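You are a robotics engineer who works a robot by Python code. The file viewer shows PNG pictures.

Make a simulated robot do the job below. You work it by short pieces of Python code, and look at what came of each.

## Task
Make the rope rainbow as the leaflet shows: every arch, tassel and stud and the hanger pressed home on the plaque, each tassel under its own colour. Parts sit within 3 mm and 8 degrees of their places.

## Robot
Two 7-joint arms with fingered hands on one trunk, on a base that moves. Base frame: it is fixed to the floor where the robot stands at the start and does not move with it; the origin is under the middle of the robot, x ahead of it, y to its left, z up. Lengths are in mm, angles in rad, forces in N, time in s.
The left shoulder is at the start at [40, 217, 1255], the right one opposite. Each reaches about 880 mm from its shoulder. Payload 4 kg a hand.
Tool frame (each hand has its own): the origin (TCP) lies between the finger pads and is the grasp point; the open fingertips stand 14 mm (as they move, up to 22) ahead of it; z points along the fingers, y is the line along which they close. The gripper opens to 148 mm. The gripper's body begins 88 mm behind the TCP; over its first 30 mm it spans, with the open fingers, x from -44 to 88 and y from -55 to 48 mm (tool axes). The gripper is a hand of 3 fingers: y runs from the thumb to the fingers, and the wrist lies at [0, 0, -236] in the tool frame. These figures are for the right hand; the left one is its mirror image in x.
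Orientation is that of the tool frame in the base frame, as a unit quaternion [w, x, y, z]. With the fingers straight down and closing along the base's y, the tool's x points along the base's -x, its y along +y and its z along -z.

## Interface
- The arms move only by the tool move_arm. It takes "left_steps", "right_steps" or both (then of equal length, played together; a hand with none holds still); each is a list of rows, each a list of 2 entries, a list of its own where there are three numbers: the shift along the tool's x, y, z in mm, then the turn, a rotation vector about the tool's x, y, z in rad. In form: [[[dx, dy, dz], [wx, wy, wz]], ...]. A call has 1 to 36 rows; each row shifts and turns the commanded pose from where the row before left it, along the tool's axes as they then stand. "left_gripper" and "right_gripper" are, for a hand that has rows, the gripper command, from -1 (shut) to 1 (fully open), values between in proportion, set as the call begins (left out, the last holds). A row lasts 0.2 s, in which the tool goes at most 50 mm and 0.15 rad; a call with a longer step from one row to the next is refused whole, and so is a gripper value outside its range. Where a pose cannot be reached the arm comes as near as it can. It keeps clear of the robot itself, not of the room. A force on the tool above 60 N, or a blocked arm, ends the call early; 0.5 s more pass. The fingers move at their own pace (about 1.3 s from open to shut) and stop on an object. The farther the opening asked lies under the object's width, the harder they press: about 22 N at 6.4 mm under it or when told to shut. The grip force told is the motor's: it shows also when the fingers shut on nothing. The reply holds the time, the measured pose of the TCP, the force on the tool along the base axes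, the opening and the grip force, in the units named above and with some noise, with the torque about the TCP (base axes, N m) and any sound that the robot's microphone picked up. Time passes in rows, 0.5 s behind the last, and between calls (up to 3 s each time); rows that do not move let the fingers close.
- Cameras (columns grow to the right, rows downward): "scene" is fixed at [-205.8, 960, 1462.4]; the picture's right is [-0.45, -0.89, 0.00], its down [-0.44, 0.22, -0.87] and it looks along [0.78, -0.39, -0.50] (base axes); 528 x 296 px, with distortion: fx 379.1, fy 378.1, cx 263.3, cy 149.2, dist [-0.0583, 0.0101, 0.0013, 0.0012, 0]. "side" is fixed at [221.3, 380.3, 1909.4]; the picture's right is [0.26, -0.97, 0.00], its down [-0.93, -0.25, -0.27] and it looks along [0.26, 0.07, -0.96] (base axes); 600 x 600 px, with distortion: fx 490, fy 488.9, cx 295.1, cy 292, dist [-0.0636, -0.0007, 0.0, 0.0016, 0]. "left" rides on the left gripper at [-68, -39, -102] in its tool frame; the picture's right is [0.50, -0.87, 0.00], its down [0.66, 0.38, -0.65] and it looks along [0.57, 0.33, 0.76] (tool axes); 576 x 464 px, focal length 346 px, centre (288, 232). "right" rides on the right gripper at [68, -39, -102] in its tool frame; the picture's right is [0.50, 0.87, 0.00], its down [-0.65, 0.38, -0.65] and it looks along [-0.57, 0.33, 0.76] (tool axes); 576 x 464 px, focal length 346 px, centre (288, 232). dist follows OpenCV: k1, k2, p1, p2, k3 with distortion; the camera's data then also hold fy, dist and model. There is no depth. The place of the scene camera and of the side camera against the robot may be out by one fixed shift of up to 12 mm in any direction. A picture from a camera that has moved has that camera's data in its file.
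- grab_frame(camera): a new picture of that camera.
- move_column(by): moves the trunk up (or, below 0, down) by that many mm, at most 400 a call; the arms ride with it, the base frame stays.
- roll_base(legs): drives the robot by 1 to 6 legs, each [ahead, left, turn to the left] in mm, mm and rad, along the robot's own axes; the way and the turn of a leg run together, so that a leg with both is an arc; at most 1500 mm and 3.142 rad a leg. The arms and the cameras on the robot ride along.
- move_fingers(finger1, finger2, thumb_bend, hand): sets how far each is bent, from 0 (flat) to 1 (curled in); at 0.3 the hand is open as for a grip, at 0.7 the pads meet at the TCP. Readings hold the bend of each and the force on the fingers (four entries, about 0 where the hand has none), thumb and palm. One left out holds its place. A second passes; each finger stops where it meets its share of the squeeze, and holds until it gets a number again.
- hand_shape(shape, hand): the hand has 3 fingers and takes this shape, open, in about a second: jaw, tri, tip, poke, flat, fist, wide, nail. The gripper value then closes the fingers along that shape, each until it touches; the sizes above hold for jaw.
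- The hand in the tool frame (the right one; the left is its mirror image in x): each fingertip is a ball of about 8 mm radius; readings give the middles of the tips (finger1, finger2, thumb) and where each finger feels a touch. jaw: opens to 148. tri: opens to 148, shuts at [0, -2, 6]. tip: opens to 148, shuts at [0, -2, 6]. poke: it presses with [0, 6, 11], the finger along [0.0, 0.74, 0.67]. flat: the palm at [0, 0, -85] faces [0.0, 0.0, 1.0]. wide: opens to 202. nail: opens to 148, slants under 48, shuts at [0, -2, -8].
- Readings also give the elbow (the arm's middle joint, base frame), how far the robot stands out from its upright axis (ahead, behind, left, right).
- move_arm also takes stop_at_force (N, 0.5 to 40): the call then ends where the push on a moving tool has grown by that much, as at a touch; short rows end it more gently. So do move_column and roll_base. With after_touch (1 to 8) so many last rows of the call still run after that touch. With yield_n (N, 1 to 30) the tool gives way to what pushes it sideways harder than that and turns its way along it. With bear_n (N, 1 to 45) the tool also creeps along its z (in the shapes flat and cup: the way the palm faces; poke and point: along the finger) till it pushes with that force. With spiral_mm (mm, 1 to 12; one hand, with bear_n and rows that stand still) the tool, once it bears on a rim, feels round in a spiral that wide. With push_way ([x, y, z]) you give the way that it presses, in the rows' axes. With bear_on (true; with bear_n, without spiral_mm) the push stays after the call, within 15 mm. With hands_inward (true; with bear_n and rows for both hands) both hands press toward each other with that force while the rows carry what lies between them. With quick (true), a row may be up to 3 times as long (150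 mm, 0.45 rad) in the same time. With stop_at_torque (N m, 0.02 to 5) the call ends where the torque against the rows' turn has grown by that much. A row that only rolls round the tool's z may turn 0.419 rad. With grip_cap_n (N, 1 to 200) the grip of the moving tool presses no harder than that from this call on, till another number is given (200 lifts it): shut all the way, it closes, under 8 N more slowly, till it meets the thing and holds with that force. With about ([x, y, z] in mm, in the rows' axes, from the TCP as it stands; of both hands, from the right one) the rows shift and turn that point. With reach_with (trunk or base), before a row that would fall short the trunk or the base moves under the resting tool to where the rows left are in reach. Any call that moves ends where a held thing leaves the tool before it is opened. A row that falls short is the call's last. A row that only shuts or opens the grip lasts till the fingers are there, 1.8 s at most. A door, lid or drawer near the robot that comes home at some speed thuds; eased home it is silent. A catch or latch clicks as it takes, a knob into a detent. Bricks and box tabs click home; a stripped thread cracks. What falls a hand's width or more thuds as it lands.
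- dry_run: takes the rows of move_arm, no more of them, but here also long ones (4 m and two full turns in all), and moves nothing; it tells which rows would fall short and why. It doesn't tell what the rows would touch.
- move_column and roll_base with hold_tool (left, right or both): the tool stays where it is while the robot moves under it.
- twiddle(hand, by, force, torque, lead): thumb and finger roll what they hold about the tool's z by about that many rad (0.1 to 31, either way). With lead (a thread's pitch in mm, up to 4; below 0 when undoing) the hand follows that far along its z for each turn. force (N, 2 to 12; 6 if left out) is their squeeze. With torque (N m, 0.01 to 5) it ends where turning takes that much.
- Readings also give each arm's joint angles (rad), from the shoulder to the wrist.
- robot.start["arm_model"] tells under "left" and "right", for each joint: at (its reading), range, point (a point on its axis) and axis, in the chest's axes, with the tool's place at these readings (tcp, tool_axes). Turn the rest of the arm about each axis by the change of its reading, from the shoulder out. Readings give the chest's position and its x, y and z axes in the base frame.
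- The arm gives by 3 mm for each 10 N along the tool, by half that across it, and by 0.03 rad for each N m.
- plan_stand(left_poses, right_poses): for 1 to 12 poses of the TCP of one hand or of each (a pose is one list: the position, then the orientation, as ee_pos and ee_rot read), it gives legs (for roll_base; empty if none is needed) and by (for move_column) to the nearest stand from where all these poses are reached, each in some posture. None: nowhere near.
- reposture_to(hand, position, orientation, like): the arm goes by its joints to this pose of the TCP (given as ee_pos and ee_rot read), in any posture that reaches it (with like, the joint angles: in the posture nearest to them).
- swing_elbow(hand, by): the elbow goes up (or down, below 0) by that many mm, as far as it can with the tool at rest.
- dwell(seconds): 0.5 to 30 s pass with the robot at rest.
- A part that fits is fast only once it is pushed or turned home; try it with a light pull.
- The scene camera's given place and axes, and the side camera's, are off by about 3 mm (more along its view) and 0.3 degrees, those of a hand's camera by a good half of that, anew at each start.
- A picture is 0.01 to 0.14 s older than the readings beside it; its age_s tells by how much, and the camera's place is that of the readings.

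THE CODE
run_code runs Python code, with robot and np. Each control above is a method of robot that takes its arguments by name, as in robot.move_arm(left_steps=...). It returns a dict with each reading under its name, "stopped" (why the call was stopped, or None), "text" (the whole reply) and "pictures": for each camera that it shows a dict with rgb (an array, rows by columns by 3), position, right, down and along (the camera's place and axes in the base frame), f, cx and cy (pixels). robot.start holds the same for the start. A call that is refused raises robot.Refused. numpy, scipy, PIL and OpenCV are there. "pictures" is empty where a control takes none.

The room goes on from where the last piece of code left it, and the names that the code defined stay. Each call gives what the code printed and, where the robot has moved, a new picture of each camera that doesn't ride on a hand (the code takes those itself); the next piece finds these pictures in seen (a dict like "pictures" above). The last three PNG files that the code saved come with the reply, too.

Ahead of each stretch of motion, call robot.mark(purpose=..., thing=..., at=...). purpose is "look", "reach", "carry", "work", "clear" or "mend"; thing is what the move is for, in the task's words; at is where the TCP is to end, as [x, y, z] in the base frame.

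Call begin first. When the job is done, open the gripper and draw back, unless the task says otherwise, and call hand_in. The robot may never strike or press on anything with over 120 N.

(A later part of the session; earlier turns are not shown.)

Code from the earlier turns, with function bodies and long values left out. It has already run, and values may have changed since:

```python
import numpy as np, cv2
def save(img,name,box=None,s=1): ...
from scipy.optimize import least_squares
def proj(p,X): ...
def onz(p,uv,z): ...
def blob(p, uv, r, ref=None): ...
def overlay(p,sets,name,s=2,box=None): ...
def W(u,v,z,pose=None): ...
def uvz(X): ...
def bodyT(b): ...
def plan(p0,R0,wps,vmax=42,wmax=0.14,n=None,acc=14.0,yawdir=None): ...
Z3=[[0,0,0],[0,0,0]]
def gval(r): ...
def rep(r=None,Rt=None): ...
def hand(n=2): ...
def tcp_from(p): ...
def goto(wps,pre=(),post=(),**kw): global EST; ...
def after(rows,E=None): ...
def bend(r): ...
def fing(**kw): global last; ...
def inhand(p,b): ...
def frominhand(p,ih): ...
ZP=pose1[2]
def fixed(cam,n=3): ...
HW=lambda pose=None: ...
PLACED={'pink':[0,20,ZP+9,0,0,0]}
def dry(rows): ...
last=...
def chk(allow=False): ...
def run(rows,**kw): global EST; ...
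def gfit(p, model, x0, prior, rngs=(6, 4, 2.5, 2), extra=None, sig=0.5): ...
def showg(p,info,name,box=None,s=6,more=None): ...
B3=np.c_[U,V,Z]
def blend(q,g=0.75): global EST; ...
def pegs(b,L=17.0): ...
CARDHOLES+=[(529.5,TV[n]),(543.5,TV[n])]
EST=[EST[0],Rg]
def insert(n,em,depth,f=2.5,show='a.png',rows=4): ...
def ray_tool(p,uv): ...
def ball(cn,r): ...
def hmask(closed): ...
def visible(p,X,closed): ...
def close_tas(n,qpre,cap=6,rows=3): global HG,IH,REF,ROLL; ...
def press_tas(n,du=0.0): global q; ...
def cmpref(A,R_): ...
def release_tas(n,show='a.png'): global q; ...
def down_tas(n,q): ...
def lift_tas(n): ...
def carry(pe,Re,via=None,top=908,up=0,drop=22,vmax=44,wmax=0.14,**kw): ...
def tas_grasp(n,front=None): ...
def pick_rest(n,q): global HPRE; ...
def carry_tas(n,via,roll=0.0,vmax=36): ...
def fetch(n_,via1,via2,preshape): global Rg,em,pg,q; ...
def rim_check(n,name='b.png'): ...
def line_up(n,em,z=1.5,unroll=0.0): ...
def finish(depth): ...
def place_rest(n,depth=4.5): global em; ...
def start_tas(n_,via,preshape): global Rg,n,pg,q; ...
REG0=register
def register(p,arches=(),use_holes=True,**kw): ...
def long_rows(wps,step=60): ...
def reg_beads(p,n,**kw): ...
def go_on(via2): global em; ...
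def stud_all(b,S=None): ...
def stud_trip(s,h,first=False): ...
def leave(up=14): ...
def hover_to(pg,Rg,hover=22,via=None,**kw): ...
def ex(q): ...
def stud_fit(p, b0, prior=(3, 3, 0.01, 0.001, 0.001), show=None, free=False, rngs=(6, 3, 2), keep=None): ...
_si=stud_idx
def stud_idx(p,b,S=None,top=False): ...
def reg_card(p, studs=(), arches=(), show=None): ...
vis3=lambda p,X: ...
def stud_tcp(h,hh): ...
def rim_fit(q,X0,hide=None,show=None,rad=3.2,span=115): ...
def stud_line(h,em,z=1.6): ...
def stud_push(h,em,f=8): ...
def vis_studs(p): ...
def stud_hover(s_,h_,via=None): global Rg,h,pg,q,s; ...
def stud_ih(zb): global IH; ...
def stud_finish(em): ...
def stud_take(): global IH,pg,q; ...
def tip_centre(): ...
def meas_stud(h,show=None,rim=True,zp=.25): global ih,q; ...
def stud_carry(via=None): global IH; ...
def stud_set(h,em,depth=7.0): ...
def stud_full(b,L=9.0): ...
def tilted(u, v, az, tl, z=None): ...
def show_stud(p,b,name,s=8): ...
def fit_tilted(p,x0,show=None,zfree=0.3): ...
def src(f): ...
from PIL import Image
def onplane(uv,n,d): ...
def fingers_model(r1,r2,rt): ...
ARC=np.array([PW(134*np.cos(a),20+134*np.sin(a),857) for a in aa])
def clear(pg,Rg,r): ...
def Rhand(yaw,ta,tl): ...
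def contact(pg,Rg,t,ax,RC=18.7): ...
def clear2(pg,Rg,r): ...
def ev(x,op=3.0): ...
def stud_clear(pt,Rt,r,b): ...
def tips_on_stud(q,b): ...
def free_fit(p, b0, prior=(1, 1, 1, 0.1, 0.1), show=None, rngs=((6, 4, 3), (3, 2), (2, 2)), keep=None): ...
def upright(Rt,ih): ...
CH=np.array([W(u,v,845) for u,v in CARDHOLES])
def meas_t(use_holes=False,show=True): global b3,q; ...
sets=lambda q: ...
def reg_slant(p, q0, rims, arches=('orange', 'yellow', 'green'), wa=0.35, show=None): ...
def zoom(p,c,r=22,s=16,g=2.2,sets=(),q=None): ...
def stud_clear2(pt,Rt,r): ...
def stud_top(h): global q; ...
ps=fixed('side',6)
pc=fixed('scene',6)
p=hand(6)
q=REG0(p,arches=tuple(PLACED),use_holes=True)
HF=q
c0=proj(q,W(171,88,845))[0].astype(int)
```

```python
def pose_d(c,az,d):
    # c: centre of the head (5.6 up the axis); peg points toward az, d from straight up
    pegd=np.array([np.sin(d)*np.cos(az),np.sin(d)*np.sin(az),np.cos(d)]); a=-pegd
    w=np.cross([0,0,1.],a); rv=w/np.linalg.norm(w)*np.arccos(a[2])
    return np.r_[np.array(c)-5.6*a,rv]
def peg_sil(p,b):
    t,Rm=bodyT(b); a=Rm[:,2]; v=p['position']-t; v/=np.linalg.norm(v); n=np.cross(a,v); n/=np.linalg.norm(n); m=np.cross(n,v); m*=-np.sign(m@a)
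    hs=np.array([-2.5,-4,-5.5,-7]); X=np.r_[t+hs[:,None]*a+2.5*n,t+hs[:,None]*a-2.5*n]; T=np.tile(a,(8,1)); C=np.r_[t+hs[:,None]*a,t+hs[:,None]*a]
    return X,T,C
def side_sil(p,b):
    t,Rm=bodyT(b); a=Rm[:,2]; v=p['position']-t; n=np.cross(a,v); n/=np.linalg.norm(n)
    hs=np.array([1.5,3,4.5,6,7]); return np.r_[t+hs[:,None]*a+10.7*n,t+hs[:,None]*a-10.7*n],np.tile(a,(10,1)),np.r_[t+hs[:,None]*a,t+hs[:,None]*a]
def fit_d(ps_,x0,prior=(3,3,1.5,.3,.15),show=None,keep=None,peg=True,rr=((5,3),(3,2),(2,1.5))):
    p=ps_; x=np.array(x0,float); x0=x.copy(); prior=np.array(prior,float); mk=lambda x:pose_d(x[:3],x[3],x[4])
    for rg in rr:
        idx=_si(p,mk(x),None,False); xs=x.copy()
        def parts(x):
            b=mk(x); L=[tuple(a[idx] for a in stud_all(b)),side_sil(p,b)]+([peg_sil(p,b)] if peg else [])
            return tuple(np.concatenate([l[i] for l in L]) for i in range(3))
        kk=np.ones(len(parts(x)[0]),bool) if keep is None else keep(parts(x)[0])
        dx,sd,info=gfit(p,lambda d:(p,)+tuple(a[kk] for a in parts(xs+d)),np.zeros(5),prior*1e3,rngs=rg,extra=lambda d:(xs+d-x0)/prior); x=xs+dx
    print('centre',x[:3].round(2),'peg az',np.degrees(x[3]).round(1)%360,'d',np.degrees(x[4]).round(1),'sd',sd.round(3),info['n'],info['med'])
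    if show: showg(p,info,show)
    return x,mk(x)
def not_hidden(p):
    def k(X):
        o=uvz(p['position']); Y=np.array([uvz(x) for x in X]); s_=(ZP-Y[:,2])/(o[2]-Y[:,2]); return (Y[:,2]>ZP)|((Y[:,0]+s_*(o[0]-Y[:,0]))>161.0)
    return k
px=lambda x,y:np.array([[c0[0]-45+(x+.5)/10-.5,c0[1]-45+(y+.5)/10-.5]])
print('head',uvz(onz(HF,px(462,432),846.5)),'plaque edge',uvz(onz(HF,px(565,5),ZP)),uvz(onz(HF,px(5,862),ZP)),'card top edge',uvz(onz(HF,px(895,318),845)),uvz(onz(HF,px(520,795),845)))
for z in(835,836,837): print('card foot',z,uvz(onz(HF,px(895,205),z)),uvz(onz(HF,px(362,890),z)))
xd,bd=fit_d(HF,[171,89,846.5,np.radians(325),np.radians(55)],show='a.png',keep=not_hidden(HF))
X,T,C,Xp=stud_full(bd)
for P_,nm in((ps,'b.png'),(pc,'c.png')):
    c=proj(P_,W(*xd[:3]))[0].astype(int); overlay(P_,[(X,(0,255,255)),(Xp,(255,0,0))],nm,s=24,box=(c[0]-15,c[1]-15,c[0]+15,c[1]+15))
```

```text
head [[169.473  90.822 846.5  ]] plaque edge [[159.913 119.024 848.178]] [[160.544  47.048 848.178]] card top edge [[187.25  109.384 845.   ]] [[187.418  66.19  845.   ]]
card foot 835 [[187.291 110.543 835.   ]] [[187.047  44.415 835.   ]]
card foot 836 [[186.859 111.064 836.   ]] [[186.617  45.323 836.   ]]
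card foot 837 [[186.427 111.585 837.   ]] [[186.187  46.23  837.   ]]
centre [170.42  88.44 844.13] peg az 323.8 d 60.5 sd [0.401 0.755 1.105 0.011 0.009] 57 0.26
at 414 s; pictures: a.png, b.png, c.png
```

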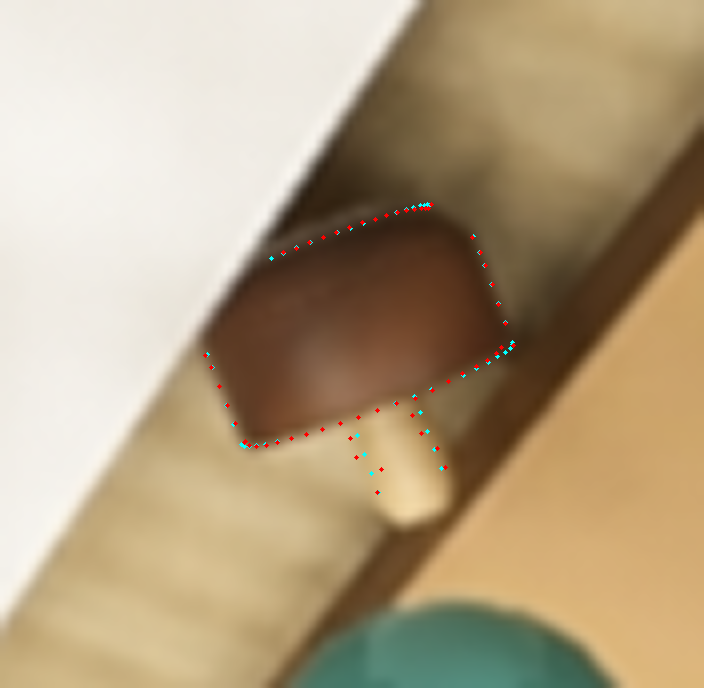

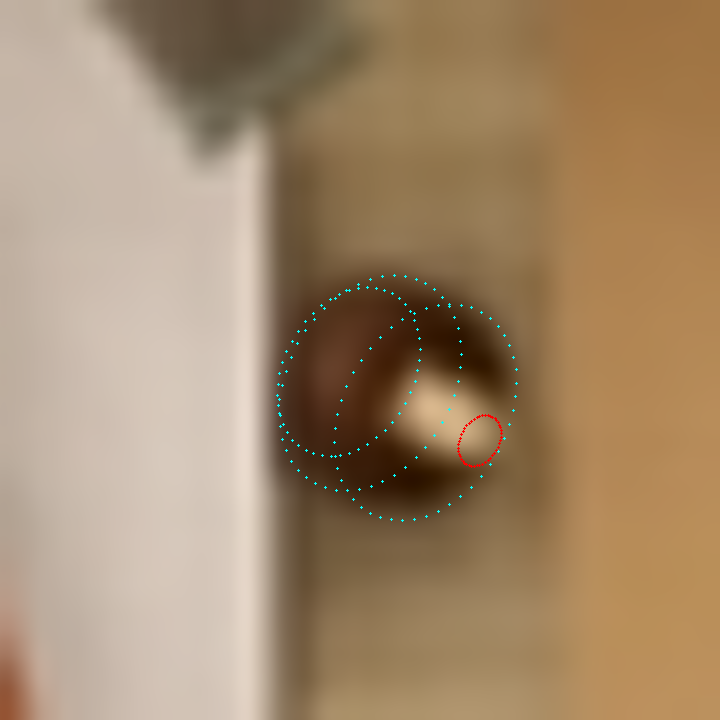

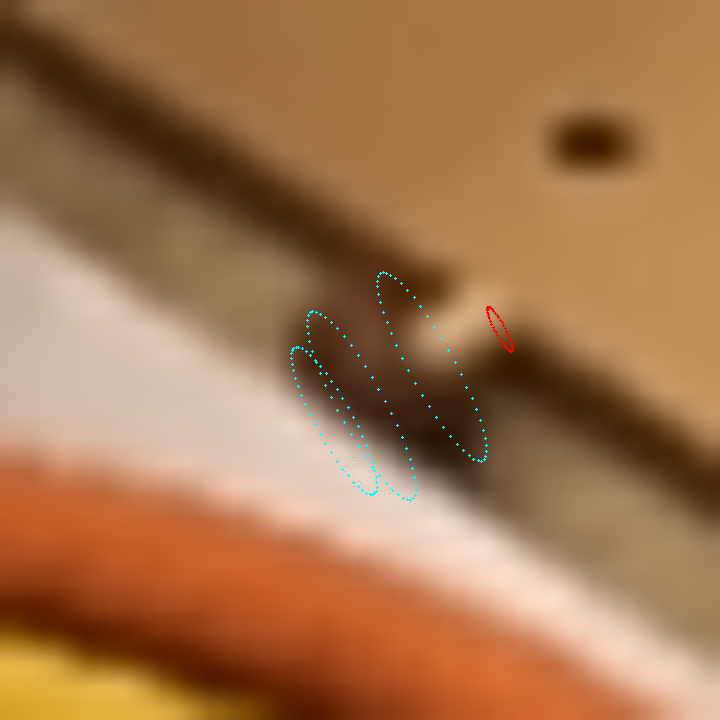

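```python
def bright(p,uv,r=4):
    a=p['fl'][int(uv[1])-r:int(uv[1])+r+1,int(uv[0])-r:int(uv[0])+r+1]; return a
# peg middle seen from three cameras
t_,R_=bodyT(bd); pm=t_-5*R_[:,2]
cs=proj(ps,W(*xd[:3]))[0].astype(int); cc=proj(pc,W(*xd[:3]))[0].astype(int)
obs=[(ps,np.array([cs[0]-15+(448+.5)/24-.5,cs[1]-15+(422+.5)/24-.5])),(pc,np.array([cc[0]-15+(457+.5)/24-.5,cc[1]-15+(322+.5)/24-.5])),(HF,px(524,618)[0])]
for P_ in (ps,pc):
    for hole in sorted(CARDHOLES,key=lambda a:np.hypot(a[0]-171,a[1]-88))[:3]:
        m=proj(P_,W(*hole,845))[0]; print(np.round(hole,1),(blob(P_,m,5)[:2]-m).round(2))
s_=least_squares(lambda x:np.concatenate([(proj(P_,W(*x))[0]-m) for P_,m in obs]),uvz(pm)); print('peg mid',s_.x.round(2),'model',uvz(pm).round(2),s_.fun.round(2))
print(np.round(sorted([tuple(map(float,a)) for a in CARDHOLES]),1).tolist())
RC1=Rhand(238,-2,20); PM=lambda r:np.array([.433*r,-.25*r,6.0])
c1=W(171.3,89.3,847.0); pg=c1-RC1@PM(21)
for r in((21,28.5,28.5),(21,21,21)):
    F=[f@RC1.T+pg for f in fingers_model(*r)]; print([uvz(f[0]).round(1) for f in F],np.round(clear2(pg,RC1,r)[0],1),min(np.linalg.norm(F[0][:,None]-ARC[None],axis=2).min()-17.5,99).round(1))
for lean_az in(358,330,300,270,240):
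    Rs=[Rhand(lean_az-120,lean_az,a) for a in(52,0,62,0)]; c2=W(264,60,856)
    print(lean_az,dry(long_rows([(pg+[0,0,22],RC1),(pg,RC1),(pg+[0,0,30],RC1)]+[(c2-R@PM(19),R) for R in Rs])))
```

```text
[212.5 100. ] [-0.03 -0.25]
[212.8  49.8] [-0.21 -0.09]
[212.9   4.9] [-0.17 -0.07]
[212.5 100. ] [-3.56 -4.17]
[212.8  49.8] [-0.   -0.27]
[212.9   4.9] [ 0.17 -0.03]
peg mid [177.49  84.07 851.48] model [177.86  83.   849.35] [ 0.13 -0.36  0.29  0.06 -0.09 -0.01]
[[212.5, 100.0], [212.8, 49.8], [212.9, 4.9], [238.5, -105.0], [264.5, 100.0], [265.5, 51.8], [290.5, -105.0], [316.5, 100.0], [376.5, 100.0], [402.5, -105.0], [428.5, 100.0], [454.5, -105.0], [480.5, 100.0], [481.0, 4.1], [529.5, -100.0], [529.5, -60.0], [529.5, -20.0], [529.5, 20.0], [529.5, 60.0], [529.5, 100.0], [529.5, 140.0], [529.5, 180.0], [529.5, 220.0], [529.5, 260.0], [543.5, -100.0], [543.5, -60.0], [543.5, -20.0], [543.5, 20.0], [543.5, 60.0], [543.5, 100.0], [543.5, 140.0], [543.5, 180.0], [543.5, 220.0], [543.5, 260.0]]
[array([141.5,  90.3, 857.3]), array([173.8,  64.5, 845.2]), array([175.5, 113.8, 845.2])] 4.0 4.0
[array([141.5,  90.3, 857.3]), array([170.5,  71.1, 846.5]), array([171.8, 107.5, 846.5])] 4.0 4.0
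358 every row is in reach
330 every row is in reach
300 left hand would fall short: row 4, 5, 6, 7 (row 4: joint 3, 5 at its end (1 is at the shoulder); short by 51.0 mm and 0.576 rad; another posture of the arm reaches the last pose; with reach_with the robot looks for a place from which the rows are in reach)
270 left hand would fall short: row 4, 5, 6, 7 (row 4: joint 1, 5 at its end (1 is at the shoulder); short by 64.0 mm and 0.96 rad; another posture of the arm reaches the last pose; with reach_with the robot looks for a place from which the rows are in reach)
240 left hand would fall short: row 4, 5, 6, 7 (row 4: joint 5 at its end (1 is at the shoulder); short by 76.0 mm and 1.484 rad; another posture of the arm reaches the last pose; with reach_with the robot looks for a place from which the rows are in reach)
at 414 s; pictures: scene, side
```

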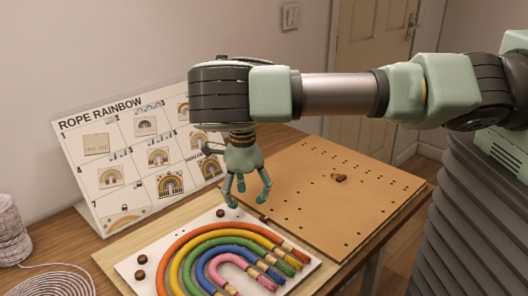

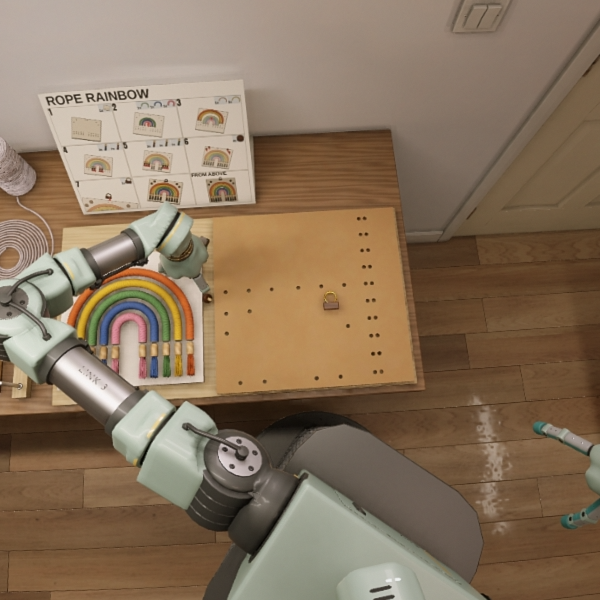

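```python
xd=np.array([170.0,89.5,846.2,xd[3],xd[4]]); bd=pose_d(xd[:3],xd[3],xd[4])
c1=W(170.9,89.2,846.9); pg=c1-RC1@PM(21); ph=pg+[0,0,25]
robot.mark(purpose='mend',thing='stud',at=[float(a) for a in pg])
rows=plan(EST[0],EST[1],[(ph+B3@[-1,5,9],RC1),(ph,RC1)],vmax=22,wmax=0.12)
print([ (np.round(clear2(*after(rows[:k+1]),(34,34,34))[0],0),stud_clear(*after(rows[:k+1]),(30,30,30),bd).round(0)) for k in range(len(rows))])
run(rows,left_gripper=gval(28.5),grip_cap_n=4); chk()
fing(finger1=bend(21)); rep(Rt=RC1)
p=hand(6); q=REG0(p,arches=tuple(PLACED),use_holes=True); blend(q,0.9); HG=q
x2,b2=fit_d(q,xd,prior=(1,1,.7,.1,.1),show='a.png',keep=not_hidden(q))
overlay(q,[(HW(),(0,255,0)),(CH,(0,255,0)),(stud_full(bd)[0],(0,255,255))],'c.png',s=2)
```

```text
[(np.float64(30.0), np.float64(30.0)), (np.float64(29.0), np.float64(25.0)), (np.float64(26.0), np.float64(21.0)), (np.float64(22.0), np.float64(20.0)), (np.float64(14.0), np.float64(16.0))]
t 416.1 stop None uvz [163.45  91.36 881.2 ] F [ 0.1  0.2 -0.3] M [ 0.01 -0.03  0.  ] gap 31.6 grip 0.1 rot [ 0.    -0.001 -0.003]
    left_mean force: [0.2, 0.15, 0.11]
    left_bend: [0.61, 0.59, 0.58]
    left_finger forces: [0.0, 0.1, 0.0, 0.1, 0.0, 0.1]
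    left_fingertips: [[-21.2, 11.9, 5.8], [24.0, 13.9, 5.9], [0.4, -29.0, 6.0]]
    left_joint angles: [0.728, 1.478, -1.176, 2.101, -2.581, 1.897, 0.162]
reg n [21, 30, 18, 3, 52] 1 med 0.34 d [ 0.1  -1.12  0.33] [-0.002  0.001 -0.003] sd [0.17 0.21 0.32] tcp [163.15  90.   881.85] est [163.09  89.47 881.13]
centre [169.85  90.69 848.65] peg az 324.9 d 56.8 sd [0.058 0.518 1.036 0.011 0.012] 58 0.47
at 416 s; pictures: scene, side, a.png, c.png
```

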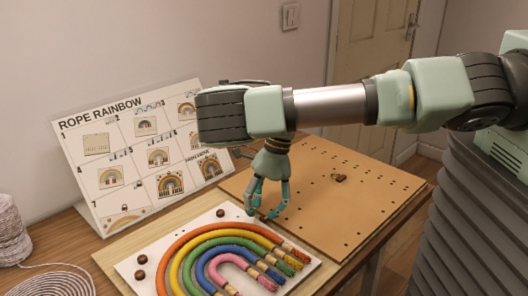

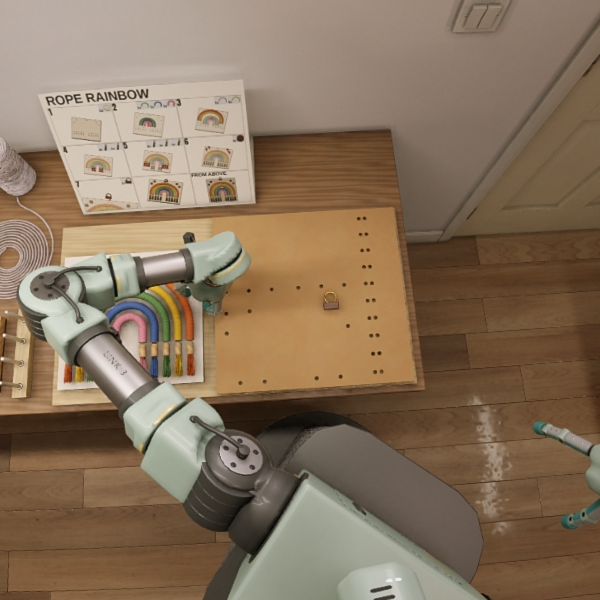

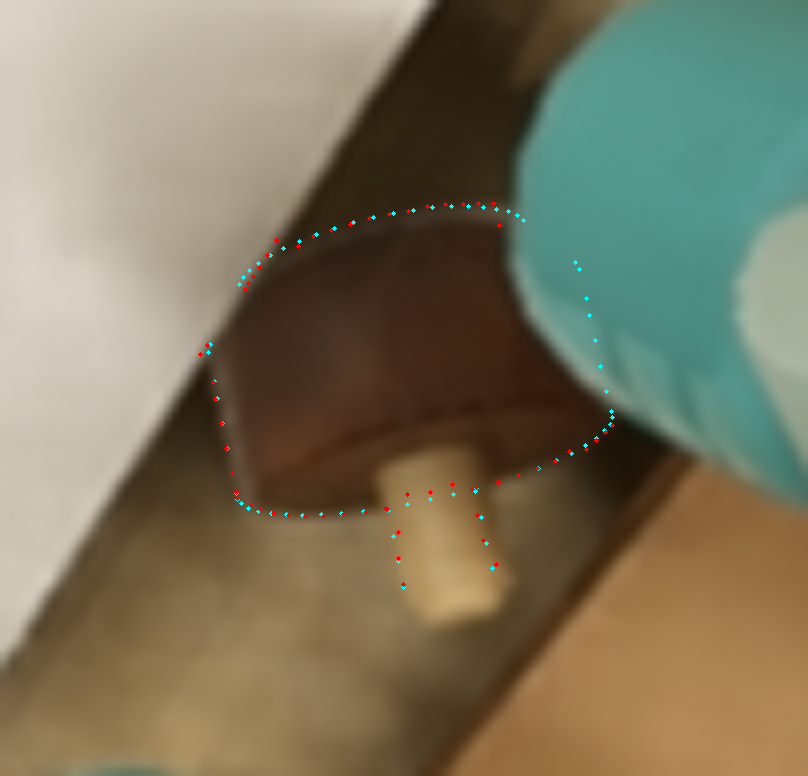

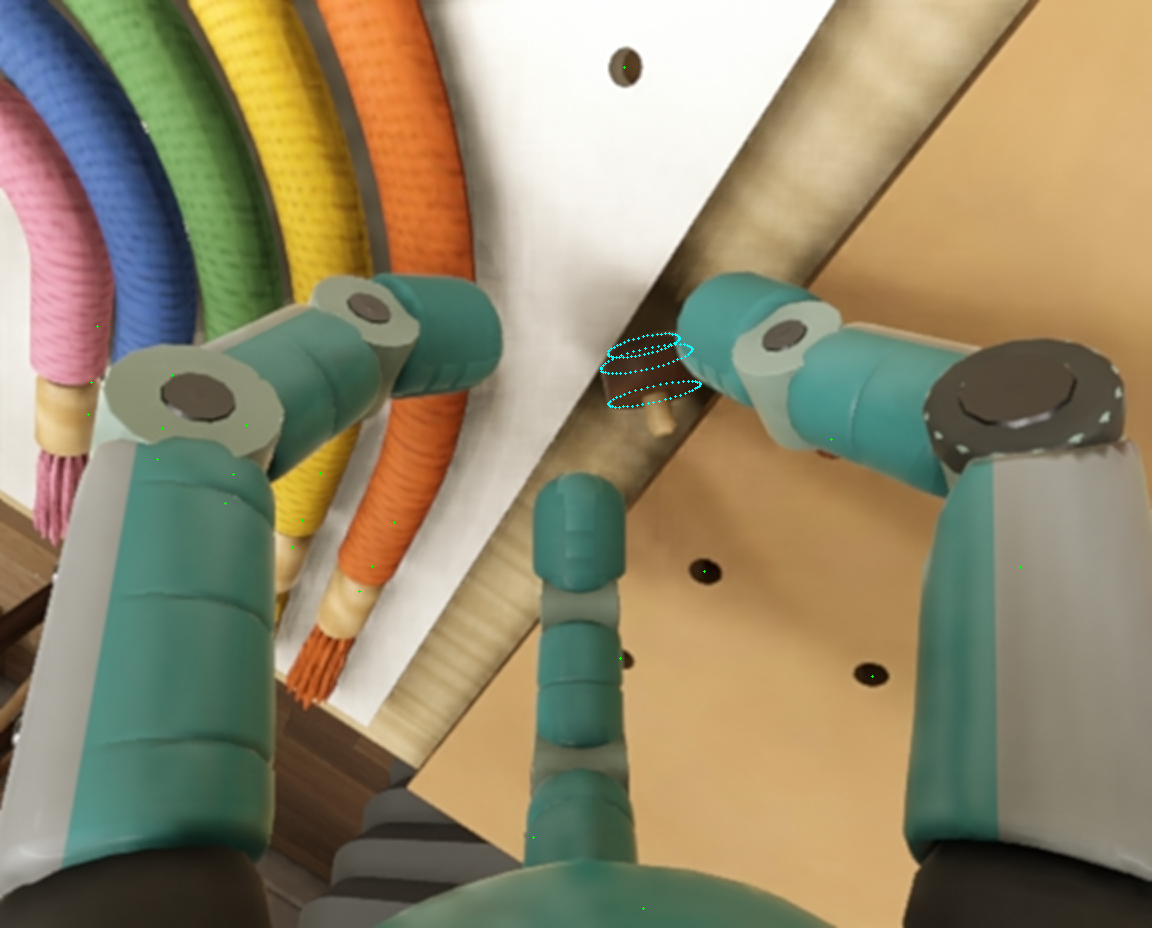

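```python
xd[:2]=[169.85,89.7]; bd=pose_d(xd[:3],xd[3],xd[4]); c1=W(170.9,89.4,847.1); pg=c1-RC1@PM(21)
goto([(pg+B3@[0.3,0,6],RC1),(pg,RC1)],n=6,stop_at_force=2.5); rep(Rt=RC1)
p=hand(6); q=REG0(p,arches=tuple(PLACED),use_holes=True); blend(q,0.9); HG2=q
pt,Rt=tcp_from(q); print('tips',[uvz(pt+Rt@a).round(1) for a in np.array(last['left_fingertips'])],'pinch mid',uvz(pt+Rt@PM(21)).round(1))
overlay(q,[(HW(),(0,255,0)),(CH,(0,255,0)),(stud_full(bd)[0],(0,255,255)),(stud_full(bd)[3],(255,0,0))],'c.png',s=4,box=(200,100,460,340))
```

```text
t 417.8 stop None uvz [162.9   89.75 855.3 ] F [0.2 0.6 0.1] M [-0.03  0.    0.01] gap 28.0 grip 0.0 rot [ 0.003 -0.005  0.005]
    left_bend: [0.63, 0.59, 0.58]
    left_finger forces: [0.0, 0.0, 0.0, 0.1, 0.0, 0.0]
    left_fingertips: [[-18.0, 10.7, 6.2], [24.0, 13.9, 5.9], [0.4, -29.0, 6.0]]
    left_joint angles: [0.677, 1.45, -1.196, 2.066, -2.588, 1.817, 0.22]
    left joints allow a turn about the tool's z of: [3.142, -2.793]
reg n [1, 25, 20, 5, 41] 1 med 0.35 d [ 0.33 -0.76  0.88] [-0.001  0.001 -0.001] sd [0.13 0.2  0.29] tcp [162.78  88.71 856.26] est [163.09  89.67 856.33]
tips [array([141. ,  89.1, 857.5]), array([173. ,  64.4, 846. ]), array([175.5, 113.3, 845.6])] pinch mid [170.6  88.5 847.1]
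at 418 s; pictures: scene, side, c.png
```

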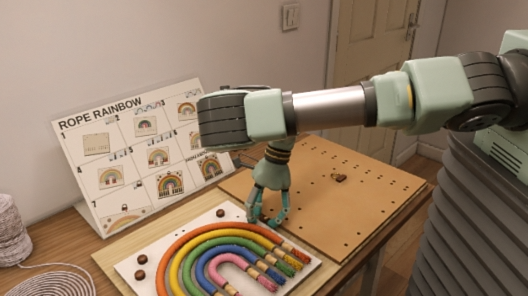

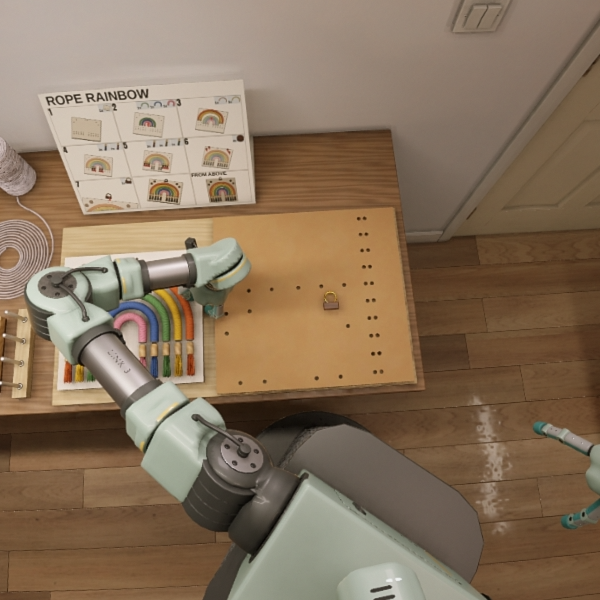

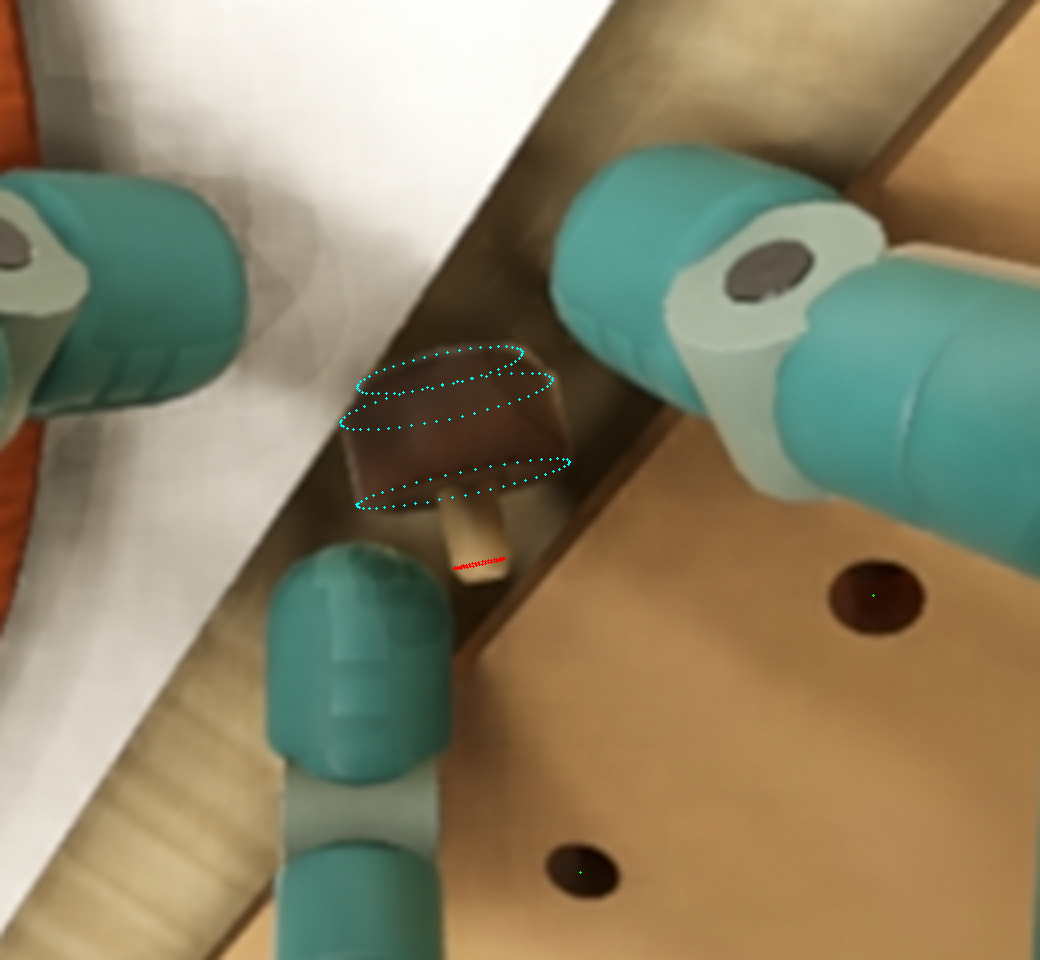

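```python
fing(finger2=bend(17.3),thumb_bend=bend(17.3)); rep()
p=hand(6); q=REG0(p,arches=tuple(PLACED),use_holes=True); blend(q,0.9); HG3=q
pt,Rt=tcp_from(q); print('tips',[uvz(pt+Rt@a).round(1) for a in np.array(last['left_fingertips'])])
overlay(q,[(HW(),(0,255,0)),(CH,(0,255,0)),(stud_full(bd)[0],(0,255,255)),(stud_full(bd)[3],(255,0,0))],'c.png',s=6,box=(230,140,390,300))
```

```text
t 419.2 stop None uvz [162.97  90.25 855.3 ] F [-0.1  0.4 -0.7] M [ 0.01 -0.03  0.02] gap 22.7 grip 0.1 
    left_mean force: [0.02, -0.11, 0.06]
    left_bend: [0.63, 0.62, 0.62]
    left_finger forces: [0.1, 0.0, 0.1, 0.1, 0.0, 0.1]
    left_fingertips: [[-18.0, 10.7, 6.2], [20.2, 11.1, 6.6], [0.0, -22.7, 5.7]]
    left_joint angles: [0.679, 1.45, -1.196, 2.065, -2.588, 1.817, 0.218]
reg n [23, 20, 4, 43] 1 med 0.39 d [ 0.3  -0.66  0.87] [-0.001  0.    -0.001] sd [0.13 0.21 0.3 ] tcp [162.87  89.22 856.25] est [162.82  88.8  856.26]
tips [array([141.1,  89.6, 857.5]), array([171.3,  69.2, 846. ]), array([172.3, 108.6, 847.1])]
at 419 s; pictures: scene, side, c.png
```

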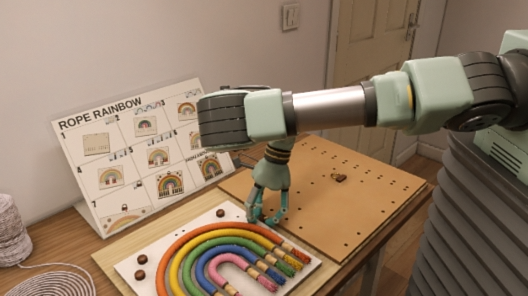

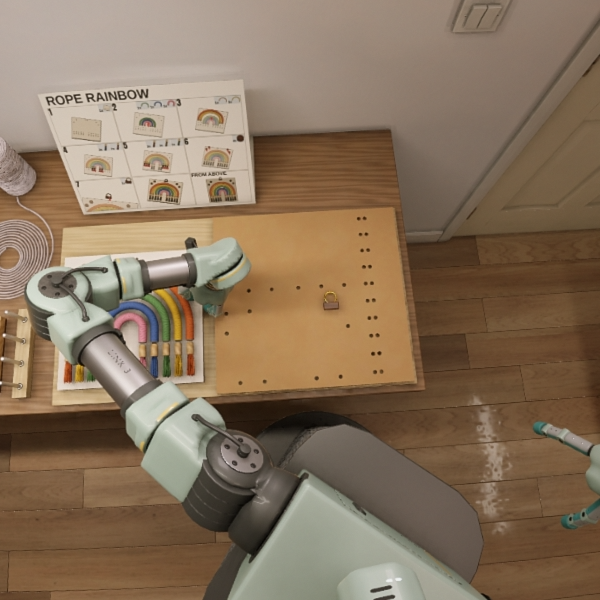

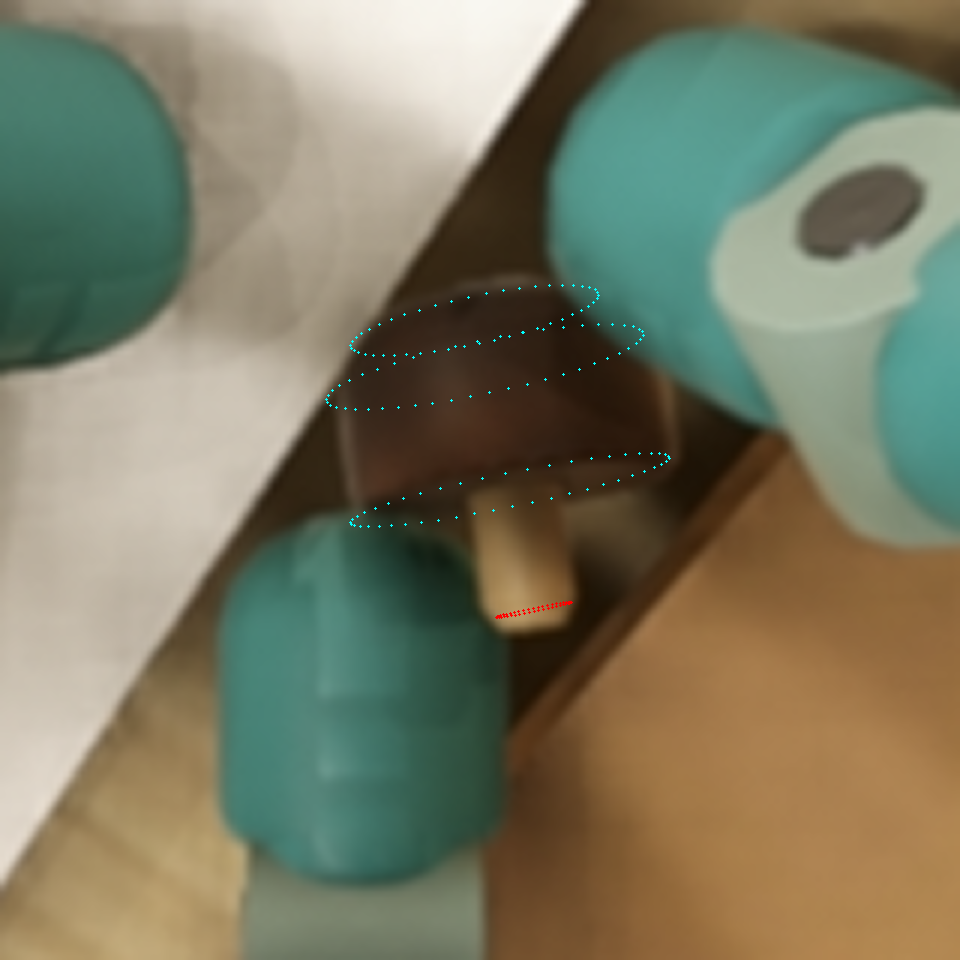

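```python
last=robot.dwell(seconds=1.0); rep()
p=hand(6); q=REG0(p,arches=tuple(PLACED),use_holes=True); blend(q,0.9); HG3=q
pt,Rt=tcp_from(q); print('tips',[uvz(pt+Rt@a).round(1) for a in np.array(last['left_fingertips'])])
overlay(q,[(HW(),(0,255,0)),(CH,(0,255,0)),(stud_full(bd)[0],(0,255,255)),(stud_full(bd)[3],(255,0,0))],'c.png',s=6,box=(230,140,390,300))
```

```text
t 420.6 stop None uvz [163.95  90.66 857.5 ] F [1.2 2.  2.6] M [ 0.04 -0.   -0.02] gap 18.8 grip 1.1 
    left_mean force: [0.42, -0.43, 0.5]
    left_bend: [0.63, 0.63, 0.65]
    left_finger forces: [0.0, 0.9, 0.0, 0.0, 2.1, 0.0]
    left_fingertips: [[-18.0, 10.7, 6.2], [18.0, 9.6, 5.1], [0.0, -18.2, 7.3]]
    left_touch: [-, [13.2, 6.9, 11.2], [3.8, -11.3, 7.6]]
    left_joint angles: [0.679, 1.45, -1.196, 2.065, -2.588, 1.817, 0.218]
reg n [25, 21, 2, 42] 1 med 0.35 d [-0.23  0.19  0.95] [-0.002  0.001 -0.002] sd [0.13 0.2  0.3 ] tcp [163.22  89.37 856.51] est [162.87  89.18 856.25]
tips [array([141.4,  89.8, 857.7]), array([171.1,  71.8, 848. ]), array([169.8, 104.9, 846.6])]
at 421 s; pictures: scene, side, c.png
```

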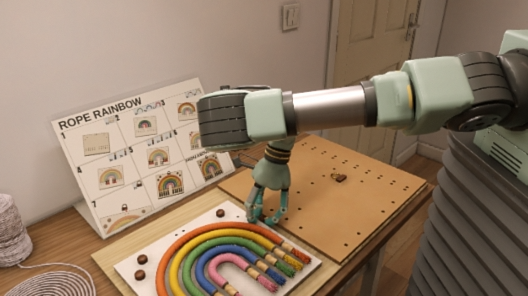

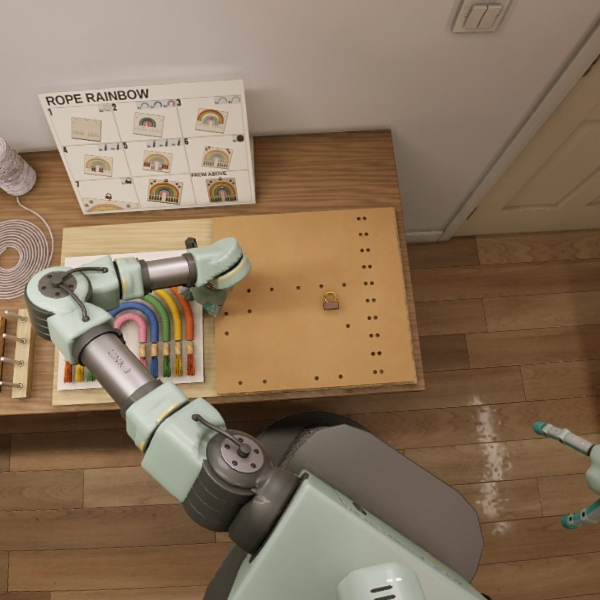

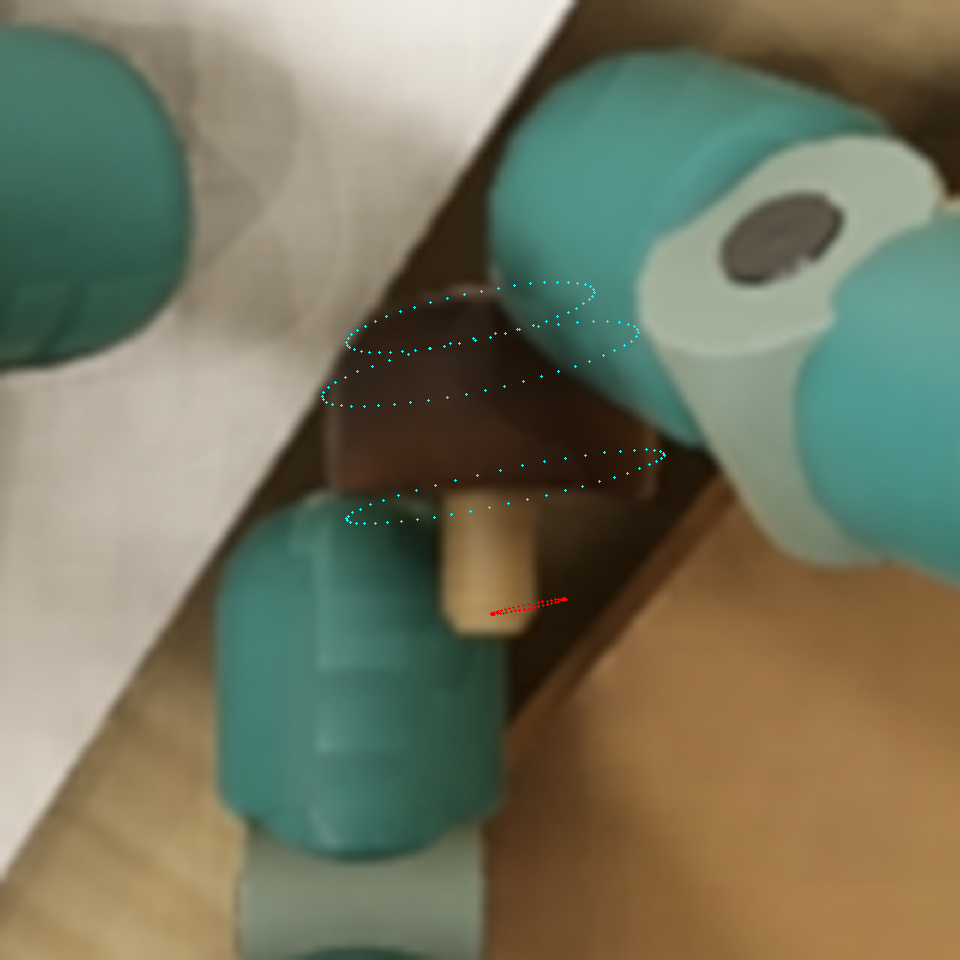

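```python
p=hand(6); q=REG0(p,arches=tuple(PLACED),use_holes=True); HG3=q
x3,b3=fit_d(q,[170,89,846.2,np.radians(313),np.radians(58)],prior=(1,1,.1,.1,.1),show='a.png',keep=not_hidden(q))
def fin_report(q,b):
    pt,Rt=tcp_from(q); t_,R_=bodyT(b); Tp=np.array(last['left_fingertips'])@Rt.T+pt; Y=(Tp-t_)@R_
    print('tips',[uvz(a).round(1) for a in Tp],'radial',np.hypot(Y[:,0],Y[:,1]).round(1),'h',Y[:,2].round(1),'azim',np.degrees(np.arctan2(Y[:,1],Y[:,0])).round(0))
    w=Tp[2]-Tp[1]; L=np.linalg.norm(w); w/=L; c=t_+5.6*R_[:,2]-Tp[1]; off=c-(c@w)*w
    print('pinch len',L.round(1),'angle off diametral',np.degrees(np.arcsin(w@R_[:,2])).round(0),'centre off line (uvz)',(off@B3).round(1))
fin_report(q,b3); print(last['left_touch'])
pt,Rt=tcp_from(q); print([uvz(pt+Rt@np.array(a)).round(1) for a in last['left_touch'][1:]])
save(p['rgb'],'b.png',box=(260,170,360,270),s=9)
a=np.clip(cv2.resize(p['fl'][170:270,260:360].astype(np.float32),None,fx=9,fy=9,interpolation=cv2.INTER_CUBIC)*2.2,0,255).astype(np.uint8); Image.fromarray(a).save('b.png')
```

```text
reg n [25, 22, 3, 44] 1 med 0.35 d [-0.23  0.2   0.97] [-0.002  0.001 -0.002] sd [0.13 0.2  0.3 ] tcp [163.24  89.38 856.53] est [163.18  89.35 856.48]
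centre [170.13  89.95 846.21] peg az 310.9 d 61.6 sd [0.095 0.102 0.1   0.013 0.007] 39 0.65
tips [array([141.4,  89.8, 857.8]), array([171.1,  71.8, 848. ]), array([169.8, 105. , 846.6])] radial [28.9 12.3 11.3] h [16.5 -7.9 15.5] azim [ -98. -164.   10.]
pinch len 33.2 angle off diametral 45.0 centre off line (uvz) [-0.3 -0.1 -1.1]
[None, [13.2, 6.9, 11.2], [3.8, -11.3, 7.6]]
[array([166.6,  76.7, 843.3]), array([169.3,  97.1, 846.4])]
at 421 s; pictures: a.png, b.png
```

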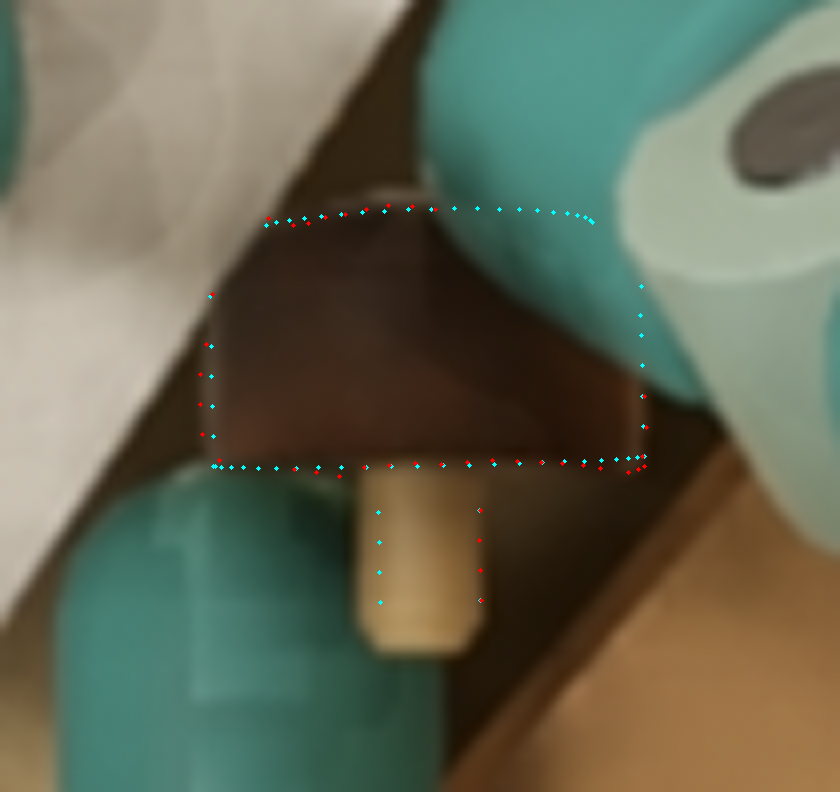

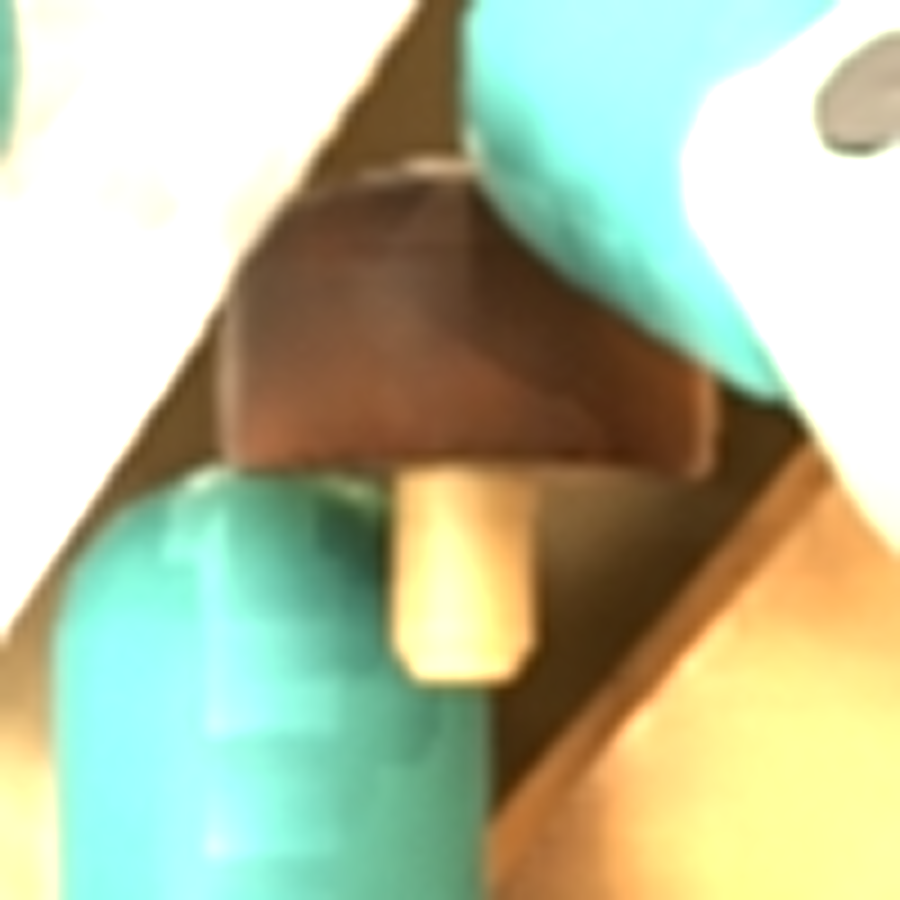

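```python
ih_b=inhand(q,b3)
goto([(EST[0]+B3@[2.2,0,4.0],EST[1])],n=3,post=[Z3]*2); rep()
p=hand(6); q=REG0(p,arches=tuple(PLACED),use_holes=True); blend(q,0.9); HG4=q
def xd_of(b):
    t_,R_=bodyT(b); a=-B3.T@R_[:,2]; return np.r_[uvz(t_+5.6*R_[:,2]),np.arctan2(a[1],a[0]),np.arccos(a[2])]
x3,b3=fit_d(q,xd_of(frominhand(q,ih_b)),prior=(1,1,.5,.15,.15),show='a.png',peg=False); fin_report(q,b3)
save(p['rgb'],'b.png',box=(230,140,390,300),s=6)
```

```text
t 421.7 stop None uvz [164.92  88.85 858.5 ] F [-0.1 -0.4 -0.6] M [-0.02  0.02  0.  ] gap 17.5 grip 1.8 
    left_mean force: [0.25, 0.04, 0.01]
    left_bend: [0.63, 0.63, 0.66]
    left_finger forces: [0.0, 1.4, 0.0, 0.0, 1.1, 0.0]
    left_fingertips: [[-18.0, 10.7, 6.2], [18.9, 10.6, 7.1], [0.2, -16.5, 7.3]]
    left_touch: [-, [15.9, 5.9, 7.8], [3.4, -10.6, 8.0]]
    left_joint angles: [0.686, 1.45, -1.192, 2.072, -2.59, 1.834, 0.213]
    left joints allow a turn about the tool's z of: [3.142, -2.793]
reg n [1, 24, 22, 4, 44] 1 med 0.43 d [-0.14 -1.47  1.31] [-0.002  0.001 -0.002] sd [0.14 0.21 0.3 ] tcp [165.16  88.91 860.17] est [165.38  89.35 860.48]
centre [170.99  88.51 849.85] peg az 310.5 d 61.5 sd [0.079 0.289 0.468 0.012 0.007] 37 0.44
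tips [array([143.4,  89.4, 861.4]), array([172.6,  70.1, 849.7]), array([171.1, 103. , 850.5])] radial [27.9 13.  11.1] h [16.4 -7.6 14.9] azim [ -97. -174.    9.]
pinch len 32.9 angle off diametral 43.0 centre off line (uvz) [-0.8 -0.  -0.3]
at 422 s; pictures: scene, side, a.png, b.png
```

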